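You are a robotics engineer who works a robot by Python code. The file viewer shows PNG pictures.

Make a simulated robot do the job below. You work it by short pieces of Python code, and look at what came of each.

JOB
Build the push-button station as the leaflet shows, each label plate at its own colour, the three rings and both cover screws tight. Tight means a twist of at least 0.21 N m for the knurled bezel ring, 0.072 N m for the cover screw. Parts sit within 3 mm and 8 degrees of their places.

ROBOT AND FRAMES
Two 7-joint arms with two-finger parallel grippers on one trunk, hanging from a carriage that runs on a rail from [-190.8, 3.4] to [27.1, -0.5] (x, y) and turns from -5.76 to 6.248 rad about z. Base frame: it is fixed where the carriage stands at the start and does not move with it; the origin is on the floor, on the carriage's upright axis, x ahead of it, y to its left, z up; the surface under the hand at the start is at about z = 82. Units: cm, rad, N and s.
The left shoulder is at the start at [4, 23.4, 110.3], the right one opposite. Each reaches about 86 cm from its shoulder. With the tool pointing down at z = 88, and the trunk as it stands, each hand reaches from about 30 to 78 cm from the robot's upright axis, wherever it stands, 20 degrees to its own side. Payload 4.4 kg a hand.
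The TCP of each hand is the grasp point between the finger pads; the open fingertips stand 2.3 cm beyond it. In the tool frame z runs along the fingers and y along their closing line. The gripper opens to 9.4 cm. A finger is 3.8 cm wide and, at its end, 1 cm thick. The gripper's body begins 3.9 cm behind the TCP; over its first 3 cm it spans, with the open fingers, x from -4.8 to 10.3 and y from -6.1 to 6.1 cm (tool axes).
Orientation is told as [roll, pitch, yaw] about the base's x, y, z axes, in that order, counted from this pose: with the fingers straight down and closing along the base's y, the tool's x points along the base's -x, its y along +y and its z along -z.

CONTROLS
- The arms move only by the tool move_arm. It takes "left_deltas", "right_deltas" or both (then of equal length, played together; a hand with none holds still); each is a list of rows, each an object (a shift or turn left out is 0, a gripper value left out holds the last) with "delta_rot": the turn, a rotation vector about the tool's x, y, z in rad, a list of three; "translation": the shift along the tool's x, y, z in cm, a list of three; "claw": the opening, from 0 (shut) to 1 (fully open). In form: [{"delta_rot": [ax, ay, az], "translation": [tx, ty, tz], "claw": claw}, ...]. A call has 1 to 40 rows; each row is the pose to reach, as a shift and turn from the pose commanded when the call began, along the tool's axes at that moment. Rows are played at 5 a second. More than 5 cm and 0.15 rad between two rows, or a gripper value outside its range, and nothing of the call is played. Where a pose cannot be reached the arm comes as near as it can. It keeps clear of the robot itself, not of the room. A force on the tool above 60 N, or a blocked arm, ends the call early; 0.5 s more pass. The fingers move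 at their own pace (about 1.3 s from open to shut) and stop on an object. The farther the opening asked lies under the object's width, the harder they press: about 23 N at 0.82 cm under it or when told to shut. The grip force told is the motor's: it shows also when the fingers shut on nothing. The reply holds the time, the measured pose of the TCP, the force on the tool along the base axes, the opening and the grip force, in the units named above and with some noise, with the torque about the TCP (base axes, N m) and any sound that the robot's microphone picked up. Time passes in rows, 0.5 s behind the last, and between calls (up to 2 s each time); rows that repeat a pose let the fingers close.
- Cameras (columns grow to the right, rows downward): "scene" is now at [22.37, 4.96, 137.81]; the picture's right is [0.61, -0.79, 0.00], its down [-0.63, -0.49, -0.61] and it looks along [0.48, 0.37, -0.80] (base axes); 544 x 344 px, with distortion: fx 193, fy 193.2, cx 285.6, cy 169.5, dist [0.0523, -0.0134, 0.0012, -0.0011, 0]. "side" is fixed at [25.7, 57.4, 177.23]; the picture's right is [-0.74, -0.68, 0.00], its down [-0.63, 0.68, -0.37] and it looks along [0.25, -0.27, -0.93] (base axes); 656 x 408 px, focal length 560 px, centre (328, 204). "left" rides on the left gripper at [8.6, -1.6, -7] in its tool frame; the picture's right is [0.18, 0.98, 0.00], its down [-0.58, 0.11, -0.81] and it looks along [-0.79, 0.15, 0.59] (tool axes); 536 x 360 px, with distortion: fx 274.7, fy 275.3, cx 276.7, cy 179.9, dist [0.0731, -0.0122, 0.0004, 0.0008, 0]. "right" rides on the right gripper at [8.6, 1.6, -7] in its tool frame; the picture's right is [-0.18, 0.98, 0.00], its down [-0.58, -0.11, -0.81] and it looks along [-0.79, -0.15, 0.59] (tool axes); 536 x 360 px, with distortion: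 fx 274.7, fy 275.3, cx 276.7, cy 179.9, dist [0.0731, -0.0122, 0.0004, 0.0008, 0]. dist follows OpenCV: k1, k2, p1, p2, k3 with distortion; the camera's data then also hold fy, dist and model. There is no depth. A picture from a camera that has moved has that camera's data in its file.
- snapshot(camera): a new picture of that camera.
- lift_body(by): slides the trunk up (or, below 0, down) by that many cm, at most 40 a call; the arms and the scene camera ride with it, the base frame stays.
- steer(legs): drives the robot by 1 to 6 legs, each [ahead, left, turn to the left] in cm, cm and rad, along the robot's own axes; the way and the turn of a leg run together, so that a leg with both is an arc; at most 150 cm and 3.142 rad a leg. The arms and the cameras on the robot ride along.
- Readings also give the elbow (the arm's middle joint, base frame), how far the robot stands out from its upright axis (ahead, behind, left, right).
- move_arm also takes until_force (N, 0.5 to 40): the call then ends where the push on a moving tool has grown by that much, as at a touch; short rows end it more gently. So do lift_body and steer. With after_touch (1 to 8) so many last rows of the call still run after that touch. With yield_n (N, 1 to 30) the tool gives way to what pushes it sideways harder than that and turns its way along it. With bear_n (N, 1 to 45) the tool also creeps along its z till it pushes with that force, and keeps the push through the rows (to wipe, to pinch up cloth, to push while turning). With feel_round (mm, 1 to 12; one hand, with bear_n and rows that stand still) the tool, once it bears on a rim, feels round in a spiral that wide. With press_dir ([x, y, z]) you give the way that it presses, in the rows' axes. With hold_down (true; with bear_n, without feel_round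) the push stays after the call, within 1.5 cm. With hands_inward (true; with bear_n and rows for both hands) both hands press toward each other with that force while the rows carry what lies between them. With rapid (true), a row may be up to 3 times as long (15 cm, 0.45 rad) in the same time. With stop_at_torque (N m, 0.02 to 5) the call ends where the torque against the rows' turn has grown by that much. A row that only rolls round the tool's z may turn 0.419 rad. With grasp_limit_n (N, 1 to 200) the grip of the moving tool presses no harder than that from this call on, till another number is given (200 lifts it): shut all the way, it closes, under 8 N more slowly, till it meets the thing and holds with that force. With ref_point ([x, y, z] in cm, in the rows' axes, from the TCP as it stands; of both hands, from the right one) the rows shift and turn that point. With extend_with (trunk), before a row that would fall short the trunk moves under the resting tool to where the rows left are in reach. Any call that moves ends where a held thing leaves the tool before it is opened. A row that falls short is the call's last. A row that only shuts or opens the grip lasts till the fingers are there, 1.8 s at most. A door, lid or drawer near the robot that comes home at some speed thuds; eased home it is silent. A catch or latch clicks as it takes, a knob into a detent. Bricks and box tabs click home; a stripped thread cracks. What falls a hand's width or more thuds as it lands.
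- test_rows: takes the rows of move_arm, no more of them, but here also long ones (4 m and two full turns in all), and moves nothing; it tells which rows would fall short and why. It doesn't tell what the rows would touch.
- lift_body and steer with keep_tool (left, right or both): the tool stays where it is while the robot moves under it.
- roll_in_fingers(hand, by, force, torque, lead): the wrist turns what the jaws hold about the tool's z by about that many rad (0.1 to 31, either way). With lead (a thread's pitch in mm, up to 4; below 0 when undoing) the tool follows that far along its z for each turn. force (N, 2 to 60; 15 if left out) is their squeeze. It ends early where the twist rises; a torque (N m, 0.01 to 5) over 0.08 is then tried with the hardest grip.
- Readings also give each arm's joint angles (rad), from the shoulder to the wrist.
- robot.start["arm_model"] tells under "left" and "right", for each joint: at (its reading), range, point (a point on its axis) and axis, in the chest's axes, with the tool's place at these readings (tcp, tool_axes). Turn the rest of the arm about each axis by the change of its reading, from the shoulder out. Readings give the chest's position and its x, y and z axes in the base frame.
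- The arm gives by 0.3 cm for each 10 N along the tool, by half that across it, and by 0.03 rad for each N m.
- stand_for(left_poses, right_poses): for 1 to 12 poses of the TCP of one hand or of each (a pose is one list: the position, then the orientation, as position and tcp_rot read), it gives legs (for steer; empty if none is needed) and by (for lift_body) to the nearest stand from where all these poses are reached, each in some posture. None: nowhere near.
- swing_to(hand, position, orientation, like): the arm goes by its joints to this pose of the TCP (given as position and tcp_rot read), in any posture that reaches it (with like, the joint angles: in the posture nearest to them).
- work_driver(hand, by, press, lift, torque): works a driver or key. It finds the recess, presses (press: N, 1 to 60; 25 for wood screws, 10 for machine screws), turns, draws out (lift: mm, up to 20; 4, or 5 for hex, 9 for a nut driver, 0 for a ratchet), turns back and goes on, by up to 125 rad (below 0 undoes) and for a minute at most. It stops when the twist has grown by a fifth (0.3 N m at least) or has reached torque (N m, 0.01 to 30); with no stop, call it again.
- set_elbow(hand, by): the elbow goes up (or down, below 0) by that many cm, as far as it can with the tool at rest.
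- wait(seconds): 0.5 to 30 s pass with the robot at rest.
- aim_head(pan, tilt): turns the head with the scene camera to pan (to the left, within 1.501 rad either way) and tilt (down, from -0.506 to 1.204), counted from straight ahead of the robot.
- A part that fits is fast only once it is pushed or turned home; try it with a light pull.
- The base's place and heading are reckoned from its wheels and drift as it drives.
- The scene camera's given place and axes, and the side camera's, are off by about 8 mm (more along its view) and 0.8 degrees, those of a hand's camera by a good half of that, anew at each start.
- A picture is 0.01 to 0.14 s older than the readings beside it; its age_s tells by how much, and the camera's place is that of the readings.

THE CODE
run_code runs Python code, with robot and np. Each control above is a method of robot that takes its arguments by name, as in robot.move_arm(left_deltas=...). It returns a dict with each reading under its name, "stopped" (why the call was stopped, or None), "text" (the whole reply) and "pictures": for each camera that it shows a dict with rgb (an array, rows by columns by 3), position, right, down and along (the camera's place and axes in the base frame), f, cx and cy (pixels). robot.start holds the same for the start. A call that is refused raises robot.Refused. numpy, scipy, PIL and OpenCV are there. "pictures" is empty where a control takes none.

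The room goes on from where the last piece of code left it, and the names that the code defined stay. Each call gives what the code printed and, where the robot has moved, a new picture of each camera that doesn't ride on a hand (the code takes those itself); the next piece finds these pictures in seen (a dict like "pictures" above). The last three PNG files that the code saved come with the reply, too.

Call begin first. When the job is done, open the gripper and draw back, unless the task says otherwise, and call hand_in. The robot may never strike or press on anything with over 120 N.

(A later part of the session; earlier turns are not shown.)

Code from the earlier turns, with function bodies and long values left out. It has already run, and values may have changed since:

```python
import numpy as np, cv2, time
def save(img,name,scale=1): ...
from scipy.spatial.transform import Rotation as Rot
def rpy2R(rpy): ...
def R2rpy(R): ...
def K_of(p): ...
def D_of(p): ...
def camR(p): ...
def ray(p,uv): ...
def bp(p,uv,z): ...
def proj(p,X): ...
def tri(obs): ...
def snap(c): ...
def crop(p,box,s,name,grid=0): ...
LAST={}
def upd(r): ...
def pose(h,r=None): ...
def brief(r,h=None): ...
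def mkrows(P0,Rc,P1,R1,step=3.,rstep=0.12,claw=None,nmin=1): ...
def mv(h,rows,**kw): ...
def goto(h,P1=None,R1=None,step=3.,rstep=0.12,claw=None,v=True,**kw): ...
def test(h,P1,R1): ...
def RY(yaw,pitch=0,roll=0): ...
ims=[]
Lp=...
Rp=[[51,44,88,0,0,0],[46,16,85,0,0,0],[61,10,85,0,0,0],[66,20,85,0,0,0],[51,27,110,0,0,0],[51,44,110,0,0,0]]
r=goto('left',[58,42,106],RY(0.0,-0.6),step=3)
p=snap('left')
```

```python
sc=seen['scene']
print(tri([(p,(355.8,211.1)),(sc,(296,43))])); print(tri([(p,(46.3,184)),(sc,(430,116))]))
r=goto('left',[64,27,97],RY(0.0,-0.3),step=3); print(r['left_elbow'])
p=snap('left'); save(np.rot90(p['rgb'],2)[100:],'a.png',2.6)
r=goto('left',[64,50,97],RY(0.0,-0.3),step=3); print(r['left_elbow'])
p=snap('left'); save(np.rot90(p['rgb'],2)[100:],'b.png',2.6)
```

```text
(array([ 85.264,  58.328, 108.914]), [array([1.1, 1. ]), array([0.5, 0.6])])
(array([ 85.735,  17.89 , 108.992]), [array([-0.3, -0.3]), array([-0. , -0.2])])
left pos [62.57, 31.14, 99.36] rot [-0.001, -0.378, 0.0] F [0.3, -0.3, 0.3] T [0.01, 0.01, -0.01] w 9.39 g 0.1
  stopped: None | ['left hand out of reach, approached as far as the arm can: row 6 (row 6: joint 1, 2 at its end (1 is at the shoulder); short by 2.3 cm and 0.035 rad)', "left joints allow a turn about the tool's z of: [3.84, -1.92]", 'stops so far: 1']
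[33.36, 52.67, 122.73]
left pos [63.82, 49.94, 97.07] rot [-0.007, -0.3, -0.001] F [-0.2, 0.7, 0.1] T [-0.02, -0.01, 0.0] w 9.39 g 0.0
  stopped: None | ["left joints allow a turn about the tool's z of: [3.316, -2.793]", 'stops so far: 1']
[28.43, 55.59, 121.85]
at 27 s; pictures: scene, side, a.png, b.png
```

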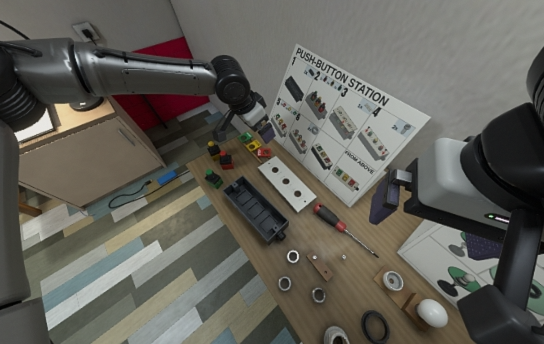

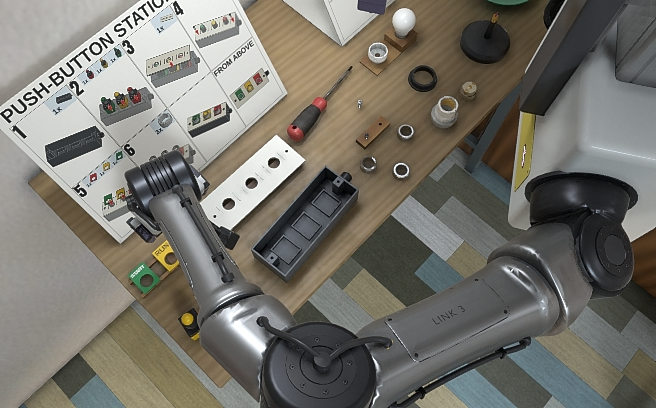

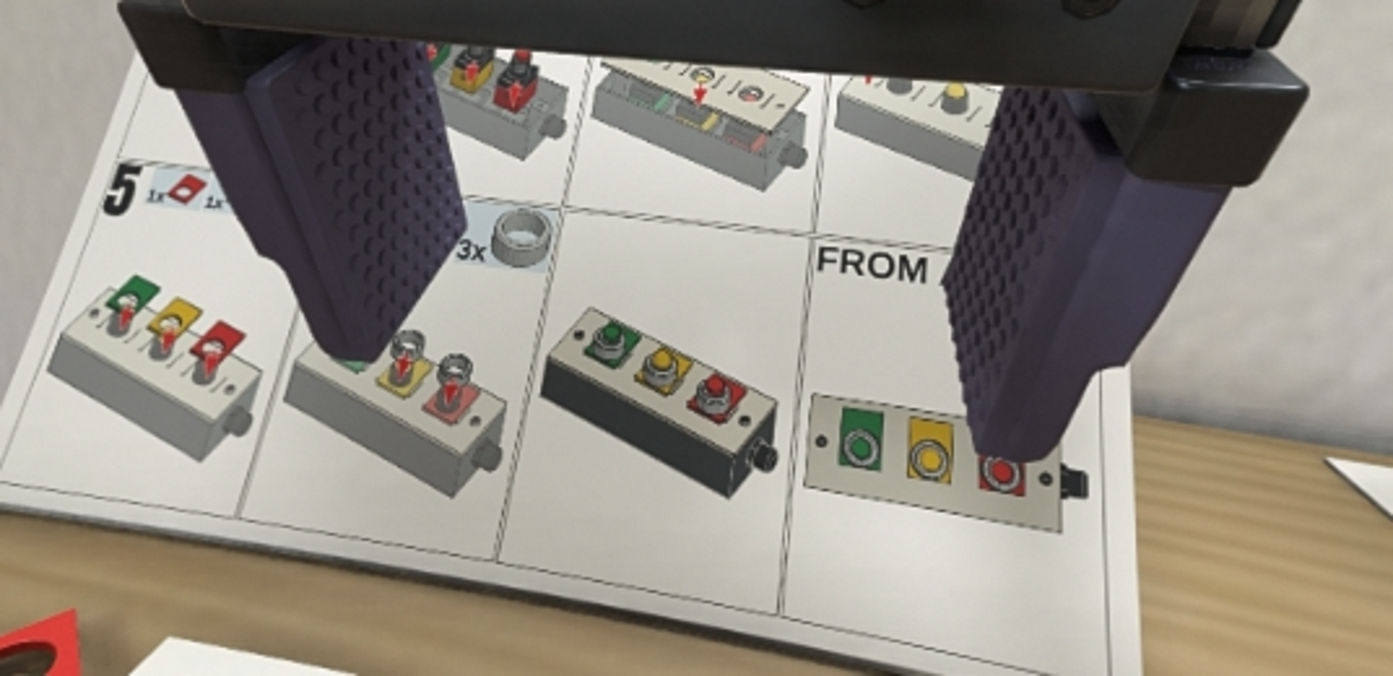

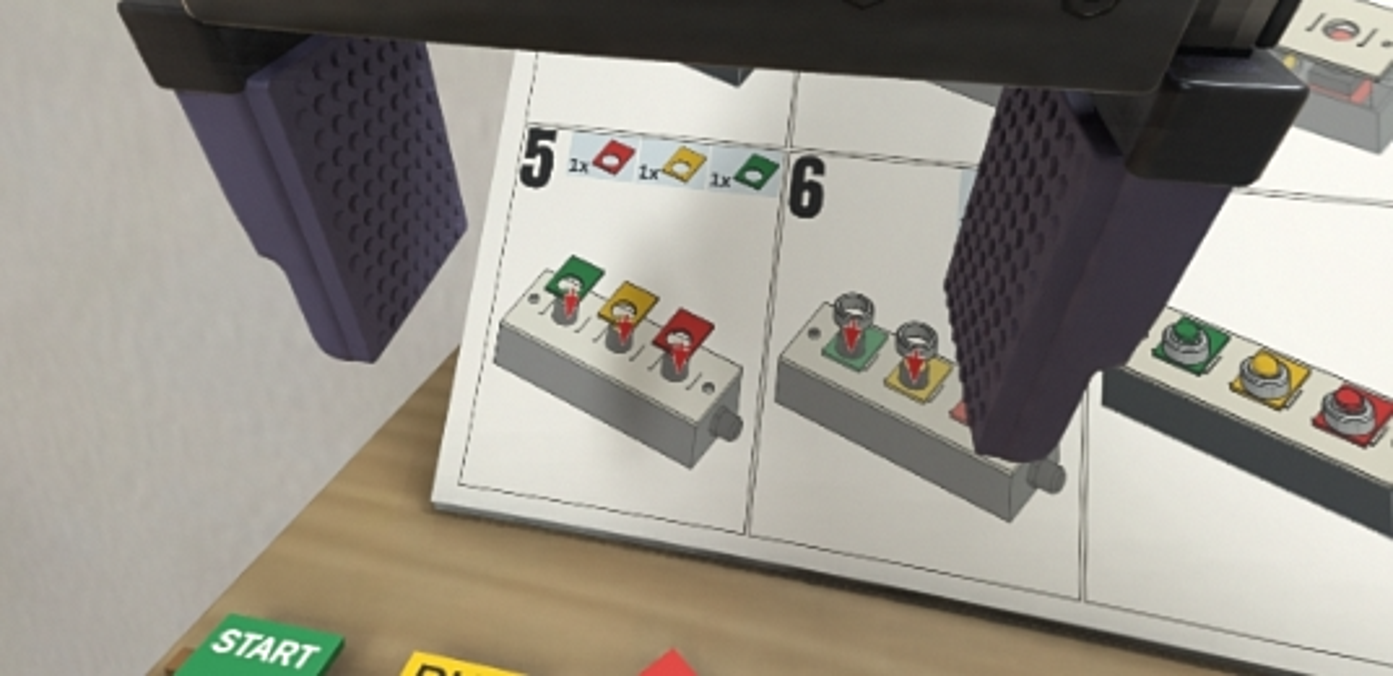

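```python
from scipy.optimize import least_squares
AM=robot.start['arm_model']
def fk(h,q,chest=None):
    m=AM[h]; R=np.eye(3); t=np.zeros(3); pts=[]
    for i in range(7):
        a=np.array(m['axis'][i]);a=a/np.linalg.norm(a); c=np.array(m['point'][i])
        pts.append(R@c+t)
        Ri=Rot.from_rotvec(a*(q[i]-m['at'][i])).as_matrix()
        t=t+R@(c-Ri@c); R=R@Ri
    P=R@np.array(m['tcp'])+t; RR=R@np.array(m['tool_axes']).T
    cp,cA=chest or (np.array(LAST['chest position']),np.array(LAST['chest axes']).T)
    return cp+cA@P, cA@RR, np.array([cp+cA@x for x in pts])
for h in ('left','right'):
    P,R,pts=fk(h,LAST[h+'_joint angles']); print(h,LAST[h+'_joint angles'],P-pose(h)[0],R2rpy(R),pts[3],LAST[h+'_elbow'])
def ik(h,P,R,q0,w=0.02,chest=None,margin=0.02):
    rg=np.array(AM[h]['range']); lo=rg[:,0]+margin; hi=rg[:,1]-margin
    q0=np.clip(np.array(q0,float),lo+1e-4,hi-1e-4)
    def f(q):
        p,r,_=fk(h,q,chest); return np.r_[(p-P),20*Rot.from_matrix(r@R.T).as_rotvec(),w*(q-q0)]
    s=least_squares(f,q0,bounds=(lo,hi),max_nfev=60)
    return s.x,np.linalg.norm(s.fun[:6])
def margin(h,q):
    rg=np.array(AM[h]['range']); return np.min(np.minimum(q-rg[:,0],rg[:,1]-q))
rng=np.random.default_rng(0)
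def sols(h,P,R,n=25,chest=None):
    rg=np.array(AM[h]['range']); out=[]
    for i in range(n):
        q,e=ik(h,np.array(P,float),R,rng.uniform(rg[:,0],rg[:,1]),chest=chest)
        if e<0.1: out.append((q,fk(h,q,chest)[2][3],margin(h,q)))
    return sorted(out,key=lambda x:-x[2])
for h,P in [('left',[51,35,88]),('left',[51,27,110]),('right',[51,35,88]),('right',[51,44,110])]:
    print(h,P)
    for q,e,m in sols(h,P,RY(0))[:7]: print('  ',q,e.round(0),round(m,2))
```

```text
left [-1.103, 2.412, 0.939, 1.679, 1.808, -0.956, 0.304] [ 0.019  0.004 -0.026] [-0.005 -0.3   -0.003] [ 28.205  55.431 121.958] [28.43, 55.59, 121.85]
right [2.056, 0.609, -1.431, 2.098, -1.007, 1.714, -1.566] [ 0.078 -0.103 -0.046] [-0.     0.004  0.501] [ 73.292 -21.121 125.8  ] [73.04, -21.08, 125.91]
left [51, 35, 88]
   [ 1.545  0.814 -1.734  2.189  1.45  -1.433  0.867] [ 28.  58. 109.] 0.32
   [ 1.24   0.81  -1.37   2.189 -1.78   1.667 -2.313] [ 27.  57. 102.] 0.32
   [ 1.865  0.728 -2.123  2.189 -1.592  1.159 -2.254] [ 30.  56. 117.] 0.32
   [ 1.166  0.798 -1.282  2.189 -1.804  1.724 -2.326] [ 27.  56. 100.] 0.28
   [ 1.14   0.791 -1.249  2.189  1.328 -1.746  0.81 ] [27. 56. 99.] 0.26
   [ 0.953  0.728 -1.02   2.189  1.252 -1.908  0.762] [26. 54. 94.] 0.1
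   [ 0.918  0.711 -0.976  2.189 -1.907  1.941 -2.392] [26. 54. 93.] 0.07
left [51, 27, 110]
   [ 2.249  0.604 -1.833  2.157  2.113 -1.403  0.914] [ 29.  51. 130.] 0.36
   [ 2.47   0.527 -2.091  2.157  2.239 -1.216  0.78 ] [ 27.  47. 136.] 0.36
   [ 1.934  0.625 -1.471  2.157  1.991 -1.661  1.048] [ 32.  54. 122.] 0.35
   [ 1.822  0.61  -1.342  2.157  1.955 -1.758  1.09 ] [ 34.  54. 119.] 0.25
   [ 2.668  0.393 -2.334  2.157 -0.718  1.033 -2.553] [ 26.  41. 141.] 0.23
   [ 1.582  0.532 -1.062  2.157  1.882 -1.987  1.176] [ 37.  53. 112.] 0.02
   [ 1.582  0.532 -1.062  2.157 -1.259  1.987 -1.965] [ 37.  53. 112.] 0.02
right [51, 35, 88]
   [ 1.666 -0.173 -1.844  1.505 -1.454  1.289 -0.975] [ 66.   7. 113.] 0.23
   [ 1.721 -0.189 -1.902  1.505 -1.39   1.226 -0.985] [ 65.   8. 115.] 0.21
   [ 1.739 -0.196 -1.922  1.505  1.774 -1.204  2.152] [ 65.   8. 115.] 0.21
   [ 1.967 -0.309 -2.166  1.505 -1.043  0.941 -1.104] [ 61.   9. 122.] 0.09
   [ 1.027 -0.216 -1.166  1.505  0.948 -1.987  1.99 ] [61.  6. 93.] 0.02
   [ 1.027 -0.216 -1.166  1.505  0.948 -1.987  1.99 ] [61.  6. 93.] 0.02
   [ 1.027 -0.216 -1.166  1.505  0.948 -1.987  1.99 ] [61.  6. 93.] 0.02
right [51, 44, 110]
at 27 s; pictures: none, as the robot has not moved
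```

```python
r=goto('left',[50,52,108],RY(0.3)); 
r=goto('left',[25,60,112],RY(0.5)); q0=np.array(r['left_joint angles']); print(q0,r['left_elbow'])
S=sols('left',[25,60,112],RY(0.5),40)
for q,e,m in S: print('  ',q,e.round(0),round(m,2))
```

```text
left pos [49.98, 51.93, 107.78] rot [0.004, -0.003, 0.302] F [0.2, -0.3, 0.2] T [-0.02, 0.03, 0.0] w 9.39 g 0.2
  stopped: None | ["left joints allow a turn about the tool's z of: [3.491, -2.793]", 'stops so far: 1']
left pos [25.07, 60.16, 112.04] rot [0.0, -0.002, 0.499] F [-0.4, 0.5, -0.5] T [-0.04, 0.01, 0.0] w 9.39 g 0.1
  stopped: None | ["left joints allow a turn about the tool's z of: [3.316, -3.142]", 'stops so far: 1']
[ 0.733  1.829 -0.358  2.005  1.918 -1.833  0.326] [-5.25, 51.88, 118.61]
   [ 2.646 -0.06   2.029  2.007  0.554  1.025  1.759] [ 32.  32. 143.] 0.32
   [ 0.381  2.251 -0.393  2.007  2.174 -1.384  0.095] [ -4.  45. 133.] 0.31
   [ 0.605  1.951 -0.337  2.007  1.982 -1.7    0.269] [ -6.  50. 123.] 0.31
   [ 2.372 -0.154  1.773  2.007  0.84   1.235  1.484] [ 40.  33. 137.] 0.25
   [ 2.112 -0.174  1.527  2.007  1.029  1.47   1.307] [ 46.  35. 130.] 0.23
   [ 0.704  1.861 -0.356  2.007  1.935 -1.8    0.311] [ -5.  51. 120.] 0.21
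   [ 0.703  1.863 -0.356  2.007 -1.206  1.799 -2.831] [ -5.  51. 120.] 0.17
   [ 1.754 -0.097  1.191  2.007 -1.916 -1.843 -2.011] [ 48.  39. 118.] 0.16
   [ 0.675  1.885 -0.348  2.007 -1.195  1.774 -2.841] [ -5.  51. 121.] 0.16
   [ 0.633  1.924 -0.34   2.007 -1.174  1.73  -2.859] [ -6.  50. 122.] 0.14
   [ 0.852  1.774 -0.425  2.007 -1.251  1.901 -2.793] [ -5.  52. 117.] 0.11
   [ 0.855  1.772 -0.427  2.007  1.89  -1.903  0.349] [ -5.  52. 117.] 0.1
   [ 1.012  1.72  -0.536  2.007  1.863 -1.967  0.37 ] [ -4.  53. 115.] 0.04
   [ 1.647 -0.048  1.091  2.007 -1.863 -1.969 -2.055] [ 48.  41. 115.] 0.04
   [ 1.632 -0.04   1.077  2.007 -1.855 -1.987 -2.061] [ 48.  41. 114.] 0.02
   [ 0.191  2.538 -0.514  2.007 -0.701  1.115  2.982] [  2.  40. 140.] 0.02
   [ 1.085  1.703 -0.593  2.007  1.855 -1.987  0.377] [ -4.  53. 114.] 0.02
   [ 1.632 -0.04   1.077  2.007  1.287  1.987  1.081] [ 48.  41. 114.] 0.02
   [ 0.191  2.538 -0.514  2.007 -0.701  1.115  2.982] [  2.  40. 140.] 0.02
   [ 1.085  1.703 -0.593  2.007  1.855 -1.987  0.377] [ -4.  53. 114.] 0.02
   [ 1.086  1.703 -0.594  2.007 -1.287  1.987 -2.764] [ -4.  53. 114.] 0.02
   [ 1.086  1.703 -0.594  2.007 -1.287  1.987 -2.764] [ -4.  53. 114.] 0.02
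   [ 1.632 -0.04   1.077  2.007  1.287  1.987  1.081] [ 48.  41. 114.] 0.02
   [ 1.632 -0.04   1.077  2.007  1.287  1.987  1.081] [ 48.  41. 114.] 0.02
   [ 1.632 -0.04   1.077  2.007 -1.855 -1.987 -2.061] [ 48.  41. 114.] 0.02
   [ 1.086  1.703 -0.594  2.007 -1.287  1.987 -2.764] [ -4.  53. 114.] 0.02
at 32 s; pictures: scene, side
```

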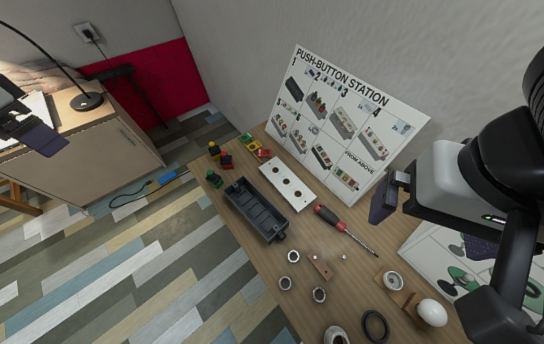

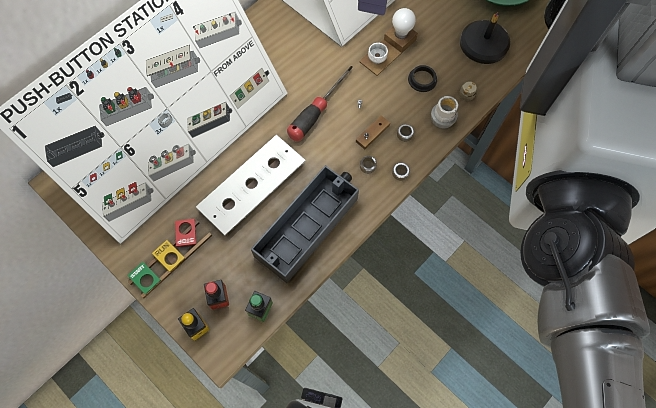

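```python
tgt=np.array([42,42,112.]);Rt=RY(0.3)
q1,e=ik('left',tgt,Rt,[2.0,0.8,-1.7,2.2,1.9,-1.5,0.8]); print(q1,e,fk('left',q1)[2][3])
for s in np.linspace(0,1,9):
    P,R,pts=fk('left',q0+(q1-q0)*s); print(P.round(0),R[:,2].round(2),'elbow',pts[3].round(0),'wrist',pts[5].round(0))
```

```text
[ 2.16   1.112 -1.678  2.207  2.034 -1.753  0.907] 6.517130075047014e-06 [ 14.315  57.811 120.939]
[ 25.  60. 112.] [ 0.  0. -1.] elbow [ -5.  52. 119.] wrist [ 25.  60. 128.]
[ 27.  59. 110.] [ 0.06 -0.07 -1.  ] elbow [ -4.  53. 115.] wrist [ 26.  60. 126.]
[ 30.  57. 108.] [ 0.1  -0.14 -0.99] elbow [ -2.  54. 113.] wrist [ 28.  59. 124.]
[ 33.  55. 108.] [ 0.12 -0.18 -0.98] elbow [  0.  56. 112.] wrist [ 31.  58. 124.]
[ 35.  52. 108.] [ 0.11 -0.2  -0.97] elbow [  3.  57. 111.] wrist [ 34.  56. 124.]
[ 38.  49. 109.] [ 0.1  -0.2  -0.98] elbow [  7.  58. 112.] wrist [ 36.  53. 124.]
[ 40.  47. 110.] [ 0.07 -0.16 -0.98] elbow [ 10.  59. 114.] wrist [ 39.  49. 126.]
[ 41.  44. 111.] [ 0.03 -0.09 -1.  ] elbow [ 12.  59. 117.] wrist [ 41.  46. 127.]
[ 42.  42. 112.] [ 0. -0. -1.] elbow [ 14.  58. 121.] wrist [ 42.  42. 128.]
at 32 s; pictures: none, as the robot has not moved
```

```python
r=upd(robot.swing_to(hand='left',position=tgt.tolist(),orientation=[0,0,0.3],like=q1.tolist())); brief(r,'left'); print(r['left_joint angles'],r['left_elbow'])
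r=goto('left',[50,38,100],RY(0.0,0.35)); print(r['left_joint angles'],r['left_elbow'])
r=upd(robot.wait(seconds=0.5))
p=snap('left'); save(np.rot90(p['rgb'],2)[100:],'a.png',2.6)
print(p['position'],p['along'])
```

```text
left pos [41.93, 41.98, 112.09] rot [0.004, -0.002, 0.299] F [0.9, 0.7, 0.2] T [0.04, -0.02, 0.01] w 9.39 g 0.1
  stopped: None | ['stops so far: 1']
[2.087, 1.108, -1.588, 2.208, 2.025, -1.787, 0.927] [15.04, 58.17, 119.92]
left pos [50.06, 38.2, 99.8] rot [-0.001, 0.351, 0.0] F [-0.2, -1.0, -0.6] T [0.03, 0.0, -0.02] w 9.39 g 0.0
  stopped: None | ["left joints allow a turn about the tool's z of: [3.665, -2.618]", 'stops so far: 1']
[1.827, 0.768, -1.765, 2.005, 1.96, -1.751, 0.705] [28.72, 56.39, 117.25]
[ 44.39  36.44 109.36] [ 0.541  0.145 -0.828]
at 37 s; pictures: scene, side, a.png
```

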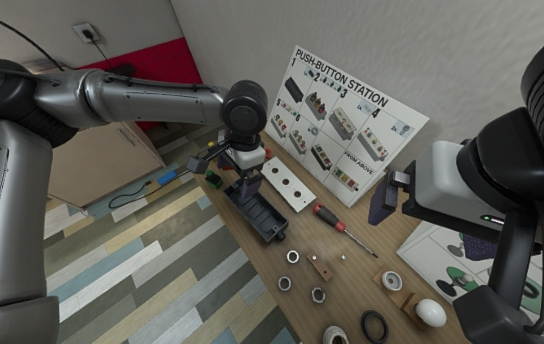

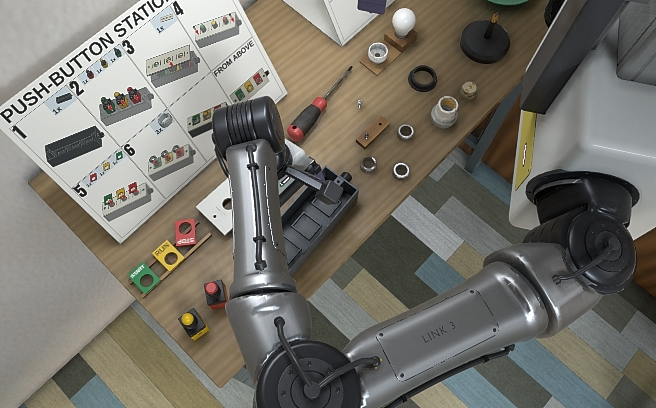

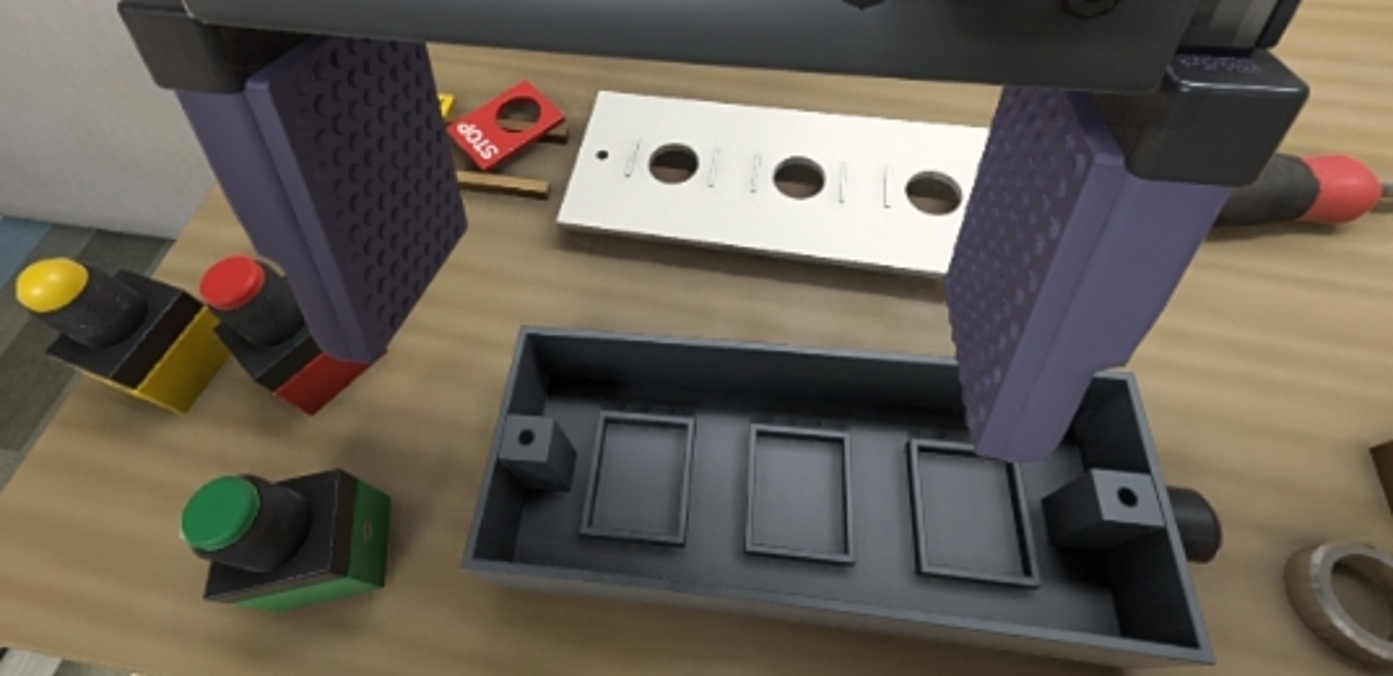

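```python
for i in range(3):
    q=snap('left'); print(q['position'],q['along'],q['right'])
for i in range(3):
    r=upd(robot.wait(seconds=0.5)); q=snap('left'); print(r['left_position'],r['left_tcp_rot'],q['position'],q['along'])
def view(h,P=None,R=None,**kw):
    if P is not None or R is not None:
        r=goto(h,P,R,v=False,**kw)
        if 'reach' in r['text'] or 'leant' in r['text']: brief(r,h)
    r=upd(robot.wait(seconds=0.5)); p=snap(h); p['tcp']=pose(h); p['w']=r[h+'_gripper_width']; p['h']=h; p['q']=r[h+'_joint angles']
    return p
VL=[]
for P,a in [([50,38,100],(0,0.35,0)),([54,42,97],(0,0,0)),([54,33,98],(0.6,0.1,0)),([54,36,98],(1.2,0.1,0)),([56,38,100],(1.7,0.1,0)),([52,44,99],(0.5,0.3,0)),([50,52,98],(0,0.3,0)),([54,46,98],(-0.6,0.1,0)),([56,44,99],(-1.2,0.1,0)),([57,44,100],(-1.7,0.1,0)),([54,40,106],(-0.5,0.3,0)),([52,40,106],(0.1,0,0.25)),([52,38,102],(0.1,0.1,-0.25))]:
    VL.append(view('left',P,RY(*a)))
    print(LAST['left_joint angles'],LAST['left_elbow'])
def sheet(V,name,n=4,s=0.65):
    ims=[np.rot90(p['rgb'],2)[100:] for p in V]
    while len(ims)%n: ims.append(ims[0]*0)
    save(np.vstack([np.hstack(ims[i:i+n]) for i in range(0,len(ims),n)]),name,s)
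sheet(VL,'a.png')
```

```text
[ 44.39  36.44 109.36] [ 0.541  0.145 -0.828] [-0.172  0.983  0.06 ]
[ 44.39  36.44 109.36] [ 0.541  0.145 -0.828] [-0.172  0.983  0.06 ]
[ 44.39  36.44 109.36] [ 0.541  0.145 -0.828] [-0.172  0.983  0.06 ]
[50.07, 38.21, 99.83] [-0.003, 0.351, 0.0] [ 44.39  36.44 109.37] [ 0.541  0.145 -0.828]
[50.07, 38.22, 99.83] [-0.003, 0.351, 0.0] [ 44.39  36.44 109.37] [ 0.541  0.145 -0.828]
[50.07, 38.22, 99.83] [-0.003, 0.351, 0.0] [ 44.39  36.44 109.37] [ 0.541  0.145 -0.828]
[1.831, 0.766, -1.761, 2.009, 1.967, -1.752, 0.712] [28.72, 56.45, 117.43]
[1.758, 0.867, -1.726, 2.012, 1.67, -1.511, 0.616] [25.4, 58.26, 115.11]
[1.805, 0.705, -1.733, 2.072, 1.822, -1.491, 1.417] [30.99, 55.61, 116.71]
[1.813, 0.782, -1.766, 2.047, 1.812, -1.436, 1.913] [28.16, 56.7, 116.79]
[1.864, 0.778, -1.782, 1.972, 1.831, -1.419, 2.337] [28.32, 56.59, 118.03]
[1.777, 0.866, -1.73, 1.855, 1.948, -1.702, 0.969] [25.74, 57.77, 115.34]
[1.752, 0.948, -1.726, 1.778, 1.768, -1.827, 0.321] [22.48, 58.52, 114.25]
[1.716, 0.878, -1.656, 1.902, 1.651, -1.67, -0.099] [25.23, 58.08, 114.11]
[1.744, 0.817, -1.662, 1.909, 1.632, -1.642, -0.632] [27.38, 57.63, 114.8]
[1.733, 0.808, -1.621, 1.897, 1.609, -1.639, -1.134] [27.72, 57.25, 114.77]
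[2.012, 0.679, -1.822, 1.873, 1.943, -1.806, 0.12] [29.64, 54.4, 122.9]
[2.1, 0.777, -1.866, 2.093, 1.766, -1.651, 0.829] [25.95, 55.68, 123.99]
[1.913, 0.874, -1.789, 2.007, 2.04, -1.449, 0.675] [24.27, 57.62, 118.59]
at 65 s; pictures: scene, side, a.png
```

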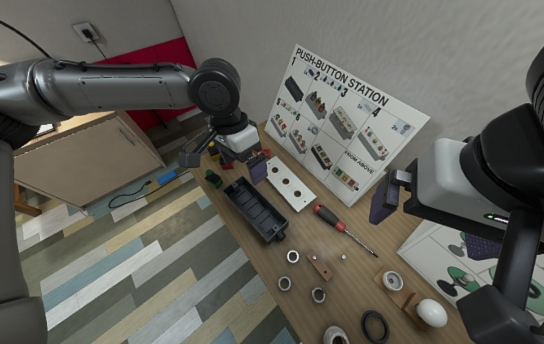

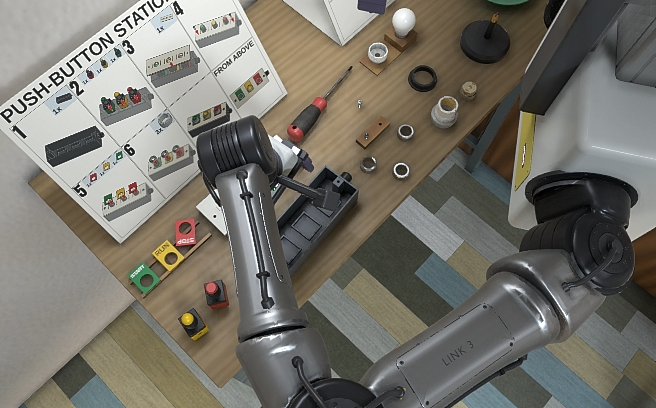

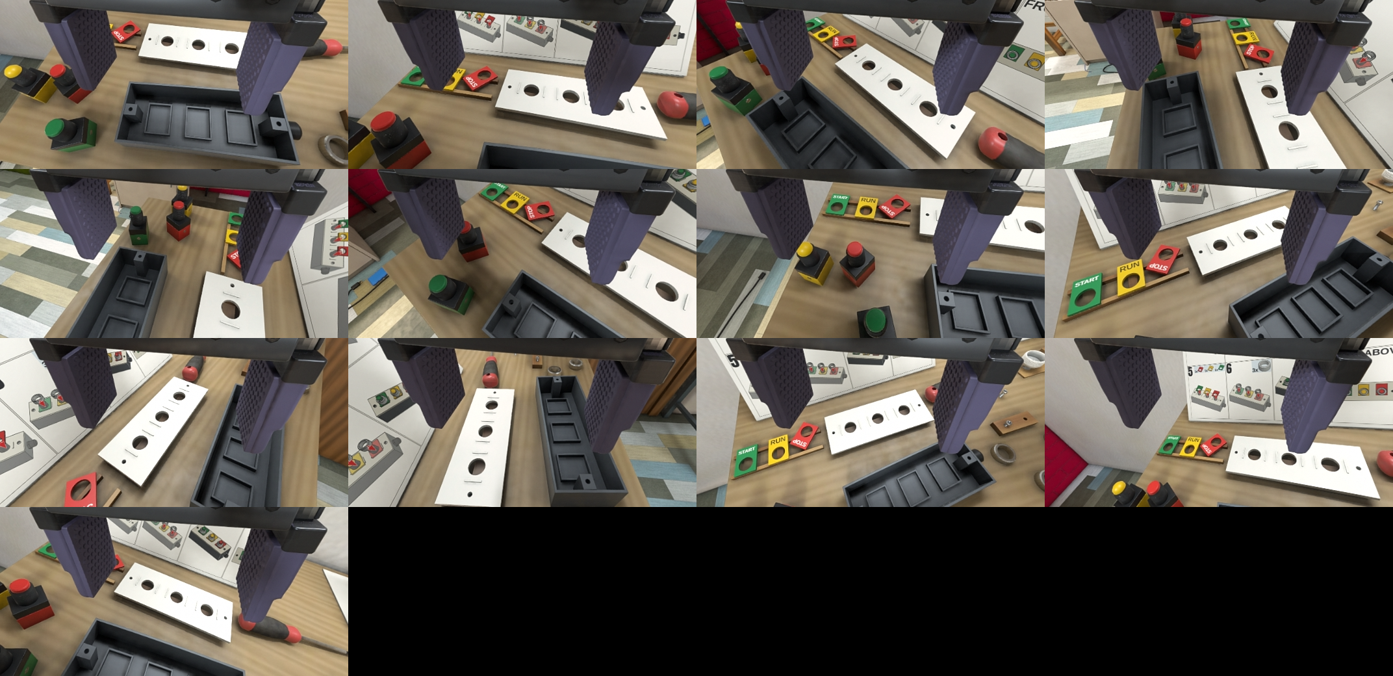

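```python
from scipy.ndimage import map_coordinates, gaussian_filter
import pickle
CAL={'left':np.zeros(6),'right':np.zeros(6)}
def cor(p,c=None):
    if c is None:
        if p.get('h') not in CAL or p.get('done'): return p
        c=CAL[p['h']]
    Rc=camR(p); U,_,Vt=np.linalg.svd(Rc); Rc=U@Vt
    Rn=Rc@Rot.from_rotvec(c[3:6]).as_matrix()
    q=dict(p); q['position']=np.array(p['position'])+Rc@c[:3]; q['right'],q['down'],q['along']=Rn.T; q['done']=True
    return q
def fproj(p,X):
    c=(np.asarray(X,float)-p['position'])@camR(p); x=c[...,0]/c[...,2]; y=c[...,1]/c[...,2]
    k1,k2,p1,p2,k3=D_of(p); r2=np.minimum(x*x+y*y,4); d=1+k1*r2+k2*r2*r2
    u=p['f']*(x*d+2*p1*x*y+p2*(r2+2*x*x))+p['cx']; v=p.get('fy',p['f'])*(y*d+p1*(r2+2*y*y)+2*p2*x*y)+p['cy']
    return np.stack([u,v],-1)
MASK={}
m=np.zeros((360,536),np.uint8)
cv2.fillPoly(m,[(np.array([(0,720),(45,560),(65,450),(105,378),(205,240),(232,232),(262,172),(290,164),(320,174),(346,300),(305,452),(745,488),(712,345),(785,240),(822,248),(860,315),(877,325),(935,450),(950,452),(980,520),(1072,720)])/2).astype(np.int32)],1)
MASK['left']=cv2.dilate(m,np.ones((9,9),np.uint8))
m=np.zeros((360,536),np.uint8)
cv2.fillPoly(m,[(np.array([(0,720),(22,545),(65,473),(168,322),(192,312),(228,236),(275,226),(366,342),(325,515),(820,472),(765,290),(792,140),(845,130),(900,205),(930,212),(1035,375),(1072,380),(1072,720)])/2).astype(np.int32)],1)
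MASK['right']=cv2.dilate(m,np.ones((9,9),np.uint8))
def gray(p): return p['rgb'].astype(float).mean(2)
def seg(a,b,n,t0=0.08):
    a=np.array(a,float);b=np.array(b,float);t=np.linspace(t0,1-t0,n)[:,None]
    return a+(b-a)*t, np.tile((b-a)/np.linalg.norm(b-a),(n,1))
def circ(c,r,n):
    t=np.arange(n)*2*np.pi/n
    return np.array(c,float)+r*np.c_[np.cos(t),np.sin(t),0*t], np.c_[-np.sin(t),np.cos(t),0*t]
def rect(hx,hy,z,nx,ny,c=(0,0)):
    C=np.array([[hx,-hy,z],[hx,hy,z],[-hx,hy,z],[-hx,-hy,z]])+[c[0],c[1],0]
    S=[seg(C[i],C[(i+1)%4],ny if i%2==0 else nx) for i in range(4)]
    return np.vstack([s[0] for s in S]),np.vstack([s[1] for s in S])
def cat(L): return [np.concatenate([l[i] for l in L]) for i in range(len(L[0]))]
def Rz(a): return Rot.from_euler('z',a).as_matrix()
def rev(s): return s[0],-s[1]
def findedges(p,X,T,pol,rad,chan,usemask=True,thr=3):
    # curve runs anticlockwise (seen from above) round the material; n points out of it; pol +1: brighter inside
    uv=fproj(p,X); t=fproj(p,X+0.01*T)-uv; t/=np.linalg.norm(t,axis=1,keepdims=True)+1e-9
    n=np.c_[-t[:,1],t[:,0]]
    s=np.arange(-rad-1,rad+1.01,0.25)
    prof=0
    for o in (-1,0,1):
        pts=uv[:,None,:]+s[None,:,None]*n[:,None,:]+o*0.8*t[:,None,:]
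        prof=prof+map_coordinates(chan,[pts[...,1],pts[...,0]],order=1,mode='nearest')/3
    g=-(prof[:,4:]-prof[:,:-4]); ss=s[2:-2]
    pol=np.broadcast_to(pol,(len(X),))[:,None]
    g=np.where(pol==0,np.abs(g),g*pol)
    i=np.argmax(g*(1-0.3*(ss/(rad+.5))**2),1); gm=g[np.arange(len(X)),i]
    w=np.clip(g-0.5*gm[:,None],0,None)*(np.abs(ss[None]-ss[i][:,None])<=1.3)
    d=(w*ss).sum(1)/(w.sum(1)+1e-9)
    H,W=chan.shape; zc=((X-p['position'])@p['along'])
    ok=(uv[:,0]>3)&(uv[:,0]<W-4)&(uv[:,1]>3)&(uv[:,1]<H-4)&(gm>thr)&(zc>1)&(np.abs(d)<rad)
    e=uv+d[:,None]*n
    mk=p.get('mask',MASK.get(p.get('h')) if usemask else None)
    if mk is not None:
        for z in (uv,e):
            ok&=mk[np.clip(z[:,1].round().astype(int),0,H-1),np.clip(z[:,0].round().astype(int),0,W-1)]==0
    return e,n,ok,gm
def outn(T): return np.cross(T,[0,0,1.])
def efit(V,model,x0,rads=(6,4,2.5,2,2),chan=gray,cal=None,prior=None,usemask=True,thr=3,fs=0.4,v=True):
    # model(x,p)->X,T,pol,vis
    x=np.array(x0,float); nx=len(x); CH=[gaussian_filter(chan(p),0.5) for p in V]
    if cal: x=np.r_[x,CAL[cal]]
    def cams(x): return [cor(p,x[nx:]) if (cal and p.get('h')==cal) else cor(p) for p in V]
    for rad in rads:
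        obs=[]
        for p,ch in zip(cams(x),CH):
            X,T,pol,vis=model(x[:nx],p); e,n,ok,gm=findedges(p,X,T,pol,rad,ch,usemask,thr); obs.append((e,n,ok&vis))
        def res(x,split=False):
            o=[]
            for p,(e,n,ok) in zip(cams(x),obs):
                X=model(x[:nx],p)[0]; o.append(((fproj(p,X[ok])-e[ok])*n[ok]).sum(1))
            if split: return o
            if prior is not None: o.append((x[:nx]-np.array(x0))/np.array(prior))
            return np.concatenate(o)
        s=least_squares(res,x,loss='cauchy' if rad<4 else 'soft_l1',f_scale=max(fs,rad/5),x_scale='jac',max_nfev=25); x=s.x
    o=res(x,True)
    if v: print('n',[len(a) for a in o],'med',[round(float(np.median(np.abs(a))),2) if len(a) else None for a in o])
    efit.obs=obs; efit.cams=cams(x); efit.J=s.jac
    return x
def overlay(V,model,x,name,s=4,pad=15,n=3,maxw=1500,size=None):
    tiles=[]
    for p in V:
        p=cor(p); out=model(x,p); X=out[0]; vis=out[3] if len(out)>3 else np.ones(len(X),bool)
        uv=fproj(p,X[vis]); H,W=p['rgb'].shape[:2]
        c=(uv.min(0)+uv.max(0))/2; hw=size/2 if size else (uv.max(0)-uv.min(0)).max()/2+pad
        T=int(maxw/n); sc=T/(2*hw)
        M=np.array([[-sc,0,T/2+sc*c[0]],[0,-sc,T/2+sc*c[1]]]) if p.get('h') else np.array([[sc,0,T/2-sc*c[0]],[0,sc,T/2-sc*c[1]]])
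        im=cv2.warpAffine(p['rgb'],M,(T,T),flags=cv2.INTER_CUBIC)
        for q in uv@M[:,:2].T+M[:,2]:
            if np.abs(q).max()<5000: cv2.circle(im,(int(q[0]*8),int(q[1]*8)),8,(255,0,255),-1,cv2.LINE_AA,3)
        tiles.append(im)
    while len(tiles)%n: tiles.append(tiles[0]*0)
    save(np.vstack([np.hstack(tiles[i:i+n]) for i in range(0,len(tiles),n)]),name)
def covermodel(x,p):
    cx,cy,z,yaw,hx,hy,pit,rh,sp,rs,rx,ry=x
    X,T=cat([rect(hx,hy,0,12,30)]+[rev(circ([0,k*pit,0],rh,20)) for k in (-1,0,1)]+[rev(circ([0,k*sp,0],rs,8)) for k in (-1,1)])
    R=Rot.from_euler('xyz',[rx,ry,yaw]).as_matrix(); X=X@R.T+[cx,cy,z]; T=T@R.T
    vis=((p['position']-X)*outn(T)).sum(1)<0; vis[84:]=True
    return X,T,1,vis
print(tri([(VL[0],(535-601/2.6,359-100-155/2.6)),(VL[9],(535-(470-348)/.65,359-100-(494-338)/.65))]))
print(tri([(VL[0],(535-673/2.6,359-100-162/2.6)),(VL[9],(535-(477-348)/.65,359-100-(466-338)/.65))]))
print(tri([(VL[0],(535-798/2.6,359-100-176/2.6)),(VL[9],(535-(485-348)/.65,359-100-(430-338)/.65))]))
x0=[64.2,36.4,83,0,3.75,10.1,5.4,1.1,8.7,0.25,0,0]
overlay([VL[i] for i in (0,2,3,7,9,12)],covermodel,x0,'a.png')
```

```text
(array([62.717, 44.353, 84.698]), [array([ 0.8, -1. ]), array([1.3, 1.6])])
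(array([62.675, 41.115, 84.723]), [array([ 1.1, -1.4]), array([1.5, 1.8])])
(array([62.618, 35.663, 84.798]), [array([ 0.7, -1. ]), array([0.9, 1. ])])
at 65 s; pictures: a.png
```

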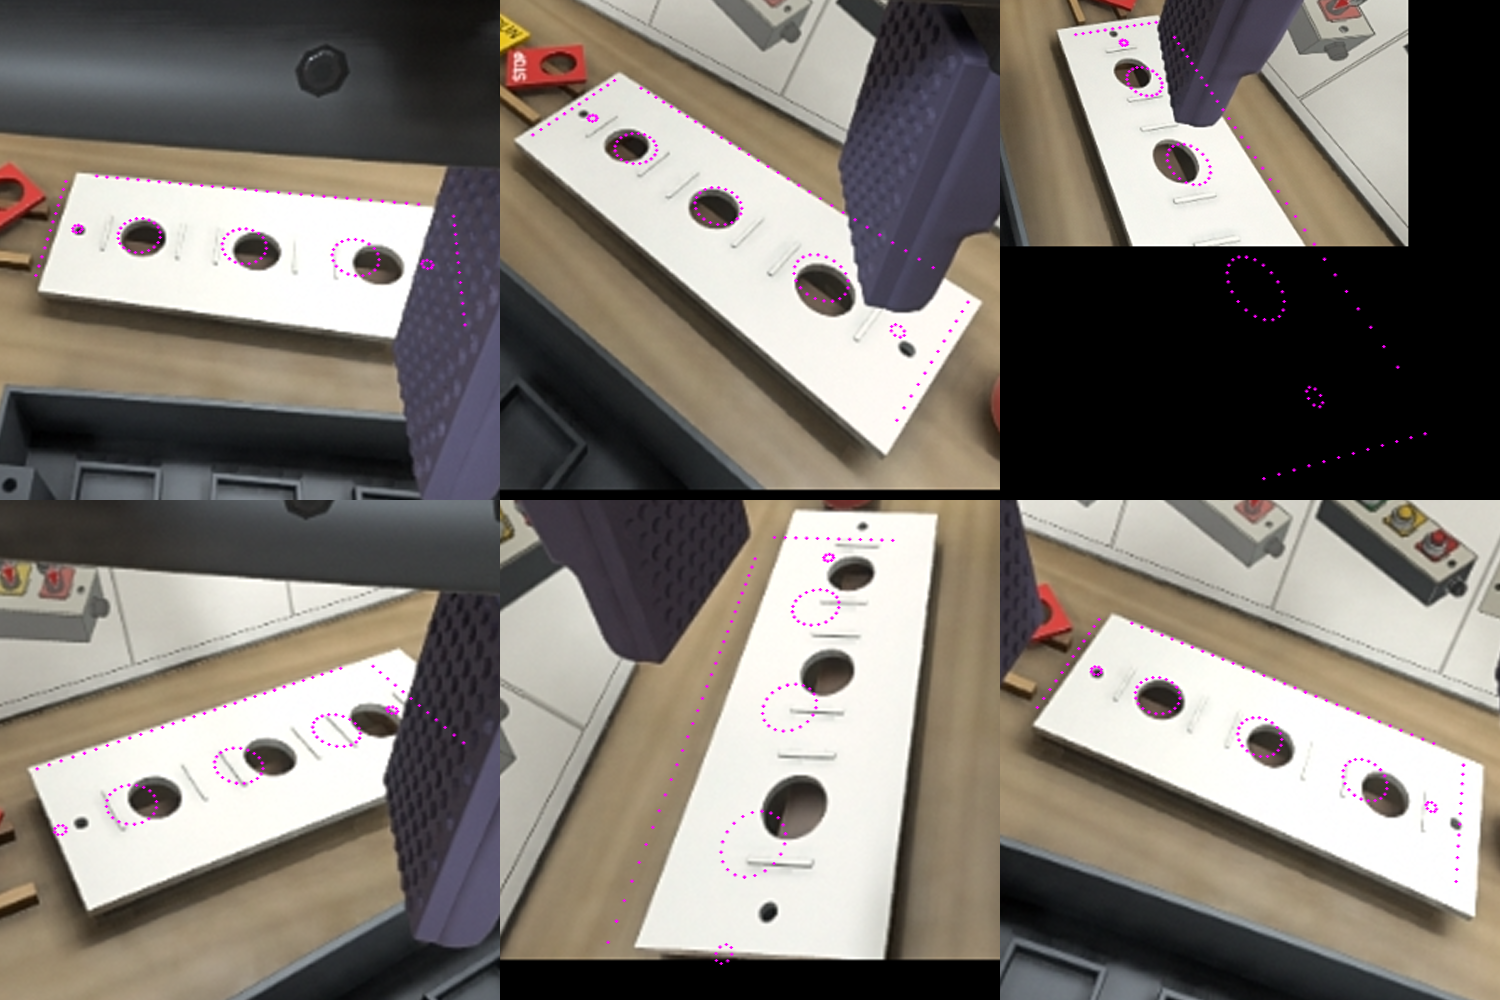

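```python
def covermodel(x,p):
    cx,cy,z,yaw,hx,hy,pit,rh,sp,rs,rx,ry=x
    X,T=cat([rect(hx,hy,0,12,30)]+[rev(circ([0,k*pit,0],rh,20)) for k in (-1,0,1)]+[rev(circ([0,k*sp,0],rs,8)) for k in (-1,1)])
    R=Rot.from_euler('xyz',[rx,ry,yaw]).as_matrix(); X=X@R.T+[cx,cy,z]; T=T@R.T
    return X,T,1,np.ones(len(X),bool)
x0=[62.65,35.66,84.75,-0.01,3.75,10.0,5.45,1.1,8.7,0.25,0,0]
x=efit(VL,covermodel,x0,rads=(8,6,4,3,2,2),cal='left',thr=12); print(x)
CAL['left']=x[12:]; COV=x[:12]
overlay([VL[i] for i in (0,2,3,7,9,12)],covermodel,COV,'a.png')
J=efit.J; print(np.sqrt(np.diag(np.linalg.inv(J.T@J)))*0.3)
```

```text
n [130, 135, 149, 90, 52, 94, 54, 121, 160, 145, 157, 147, 160] med [0.25, 0.23, 0.13, 0.27, 1.24, 0.16, 0.13, 0.55, 0.46, 0.88, 0.49, 0.15, 0.38]
[62.751 35.809 84.011 -0.029  3.792 10.012  5.605  1.12   8.896  0.251 -0.001 -0.005  0.222  0.056 -0.297  0.011 -0.005  0.014]
[0.006 0.004 0.015 0.001 0.007 0.005 0.004 0.002 0.006 0.004 0.001 0.003 0.019 0.018 0.012 0.001 0.001 0.   ]
at 65 s; pictures: a.png
```

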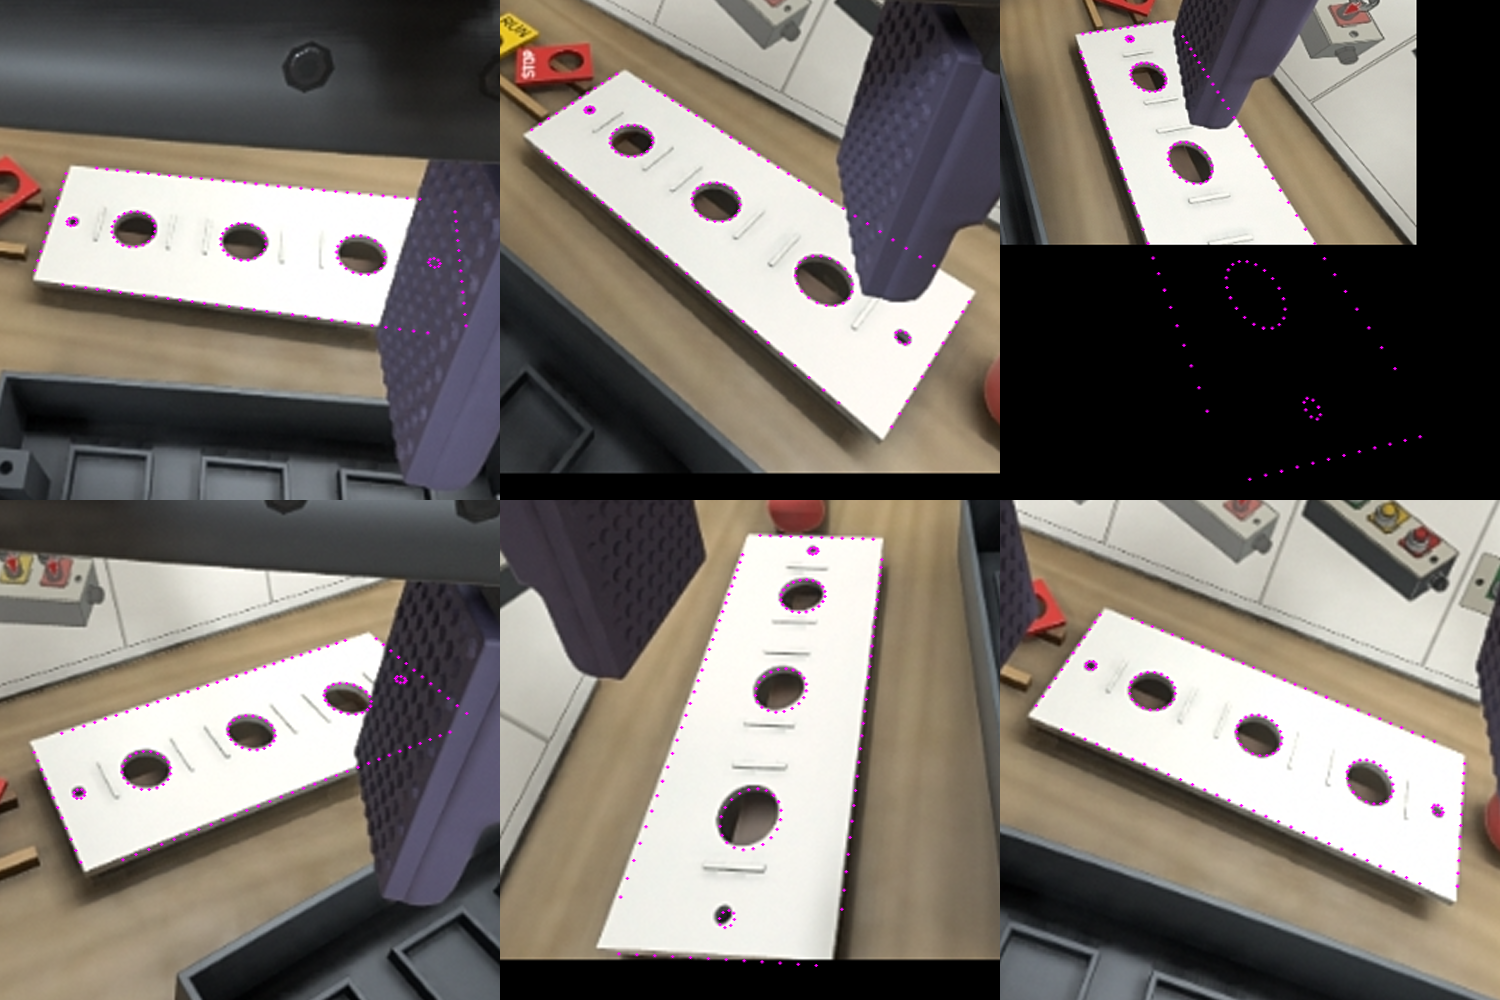

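```python
def cor(p,c=None):
    if c is None:
        if p.get('h') not in CAL or p.get('done'): return p
        c=CAL[p['h']]
    if 'Rc' not in p:
        U,_,Vt=np.linalg.svd(camR(p)); p['Rc']=U@Vt
    Rc=p['Rc']
    Rn=Rc@Rot.from_rotvec(c[3:6]).as_matrix(); pos=np.array(p['position'])+Rc@c[:3]
    if len(c)>6:
        W=Rot.from_rotvec(c[6:9]).as_matrix(); P=p['tcp'][0]
        Rn=W@Rn; pos=P+W@(pos-P)
    q=dict(p); q['position']=pos; q['right'],q['down'],q['along']=Rn.T; q['done']=True
    return q
c6=CAL['left'].copy()
CAL['left']=np.r_[c6,0,0,0]
x=efit(VL,covermodel,COV,rads=(3,2,2),cal='left',thr=12); print(x)
J=efit.J; print(np.sqrt(np.diag(np.linalg.inv(J.T@J)))*0.3)
CAL['left']=x[12:]; COV=x[:12]
```

```text
n [130, 135, 149, 90, 55, 94, 54, 121, 160, 147, 157, 146, 160] med [0.3, 0.36, 0.08, 0.28, 1.2, 0.15, 0.16, 0.28, 0.75, 0.55, 0.43, 0.21, 0.23]
[62.875 35.837 84.09  -0.026  3.798 10.006  5.604  1.118  8.89   0.25   0.001 -0.008  0.227  0.141 -0.281  0.014 -0.007  0.017  0.002 -0.007  0.004]
[0.017 0.019 0.018 0.001 0.007 0.005 0.005 0.002 0.007 0.004 0.001 0.003 0.024 0.026 0.013 0.001 0.001 0.001 0.001 0.001 0.001]
at 65 s; pictures: none, as the robot has not moved
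```

```python
CAL['left']=c6.copy()
P0=np.array([55,38,99.]); A0=np.array([0,0.15,0])
VB=[]
for dP,dA in [((0,0,0),(0.4,0,0)),((0,0,0),(-0.4,0,0)),((3,0,0),(0,0,0)),((-3,0,0),(0,0,0)),((0,3,0),(0,0,0)),((0,-3,0),(0,0,0)),((0,0,3),(0,0,0)),((0,0,-2),(0,0,0))]:
    goto('left',P0+dP,RY(*(A0+dA)),v=False)
    VB.append(view('left',P0,RY(*A0)))
def cov3(x,p): return covermodel(np.r_[x[0],x[1],COV[2],x[2],COV[4:]],p)
for p in VB:
    x=efit([p],cov3,[COV[0],COV[1],COV[3]],rads=(3,2,2),thr=12,v=False); print(x,p['tcp'][0],R2rpy(p['tcp'][1]),p['q'])
print()
for p in VL:
    x=efit([p],cov3,[COV[0],COV[1],COV[3]],rads=(3,2,2),thr=12,v=False); print(x,p['tcp'][0],R2rpy(p['tcp'][1]))
```

```text
[62.742 35.918 -0.029] [55.19 38.11 99.08] [-0.001  0.149  0.   ] [1.918, 0.705, -1.883, 1.943, 1.88, -1.518, 0.648]
[62.743 35.857 -0.029] [55.05 37.93 98.9 ] [-0.003  0.149  0.004] [1.913, 0.709, -1.876, 1.948, 1.878, -1.522, 0.66]
[62.764 35.752 -0.029] [54.88 37.94 98.84] [0.    0.145 0.001] [1.922, 0.709, -1.883, 1.953, 1.878, -1.517, 0.658]
[62.761 35.929 -0.028] [55.01 37.96 98.71] [-0.006  0.151  0.001] [1.923, 0.705, -1.892, 1.946, 1.887, -1.511, 0.649]
[62.869 35.873 -0.03 ] [55.05 38.07 98.79] [ 0.005  0.151 -0.001] [1.915, 0.703, -1.88, 1.943, 1.874, -1.527, 0.653]
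[62.819 35.849 -0.029] [55.1  38.06 99.09] [-0.002  0.146  0.   ] [1.923, 0.707, -1.881, 1.944, 1.881, -1.522, 0.649]
[62.669 35.912 -0.028] [55.07 37.86 99.15] [0.001 0.157 0.   ] [1.923, 0.702, -1.885, 1.941, 1.89, -1.527, 0.649]
[62.731 35.883 -0.031] [55.08 37.93 98.92] [ 0.002  0.146 -0.001] [1.913, 0.709, -1.874, 1.946, 1.873, -1.524, 0.653]

[62.712 35.722 -0.028] [50.07 37.97 99.97] [-0.003  0.351 -0.   ]
[62.658 35.82  -0.029] [53.98 41.82 97.21] [ 0.006 -0.001  0.003]
[62.723 35.795 -0.027] [53.74 32.91 98.04] [-0.002  0.101  0.596]
[62.75  35.786 -0.029] [54.03 36.14 97.88] [0.    0.105 1.2  ]
[62.579 35.744 -0.031] [ 56.24  37.97 100.09] [0.    0.097 1.7  ]
[62.692 35.806 -0.025] [51.93 43.99 98.84] [-0.004  0.301  0.496]
[62.699 35.861 -0.026] [49.87 51.74 98.12] [-0.002  0.299  0.006]
[62.776 35.827 -0.033] [54.01 46.27 98.1 ] [ 0.004  0.105 -0.602]
[62.638 35.864 -0.035] [56.06 44.   98.92] [ 0.005  0.099 -1.198]
[62.837 35.732 -0.032] [57.   43.83 99.72] [ 0.001  0.097 -1.701]
[62.677 35.702 -0.028] [ 54.09  39.99 106.27] [-0.002  0.303 -0.503]
[62.72  35.825 -0.027] [ 51.9   40.03 105.96] [ 0.249 -0.003  0.103]
[62.628 35.824 -0.031] [ 52.02  38.08 101.91] [-0.241  0.101  0.096]
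at 82 s; pictures: scene, side
```

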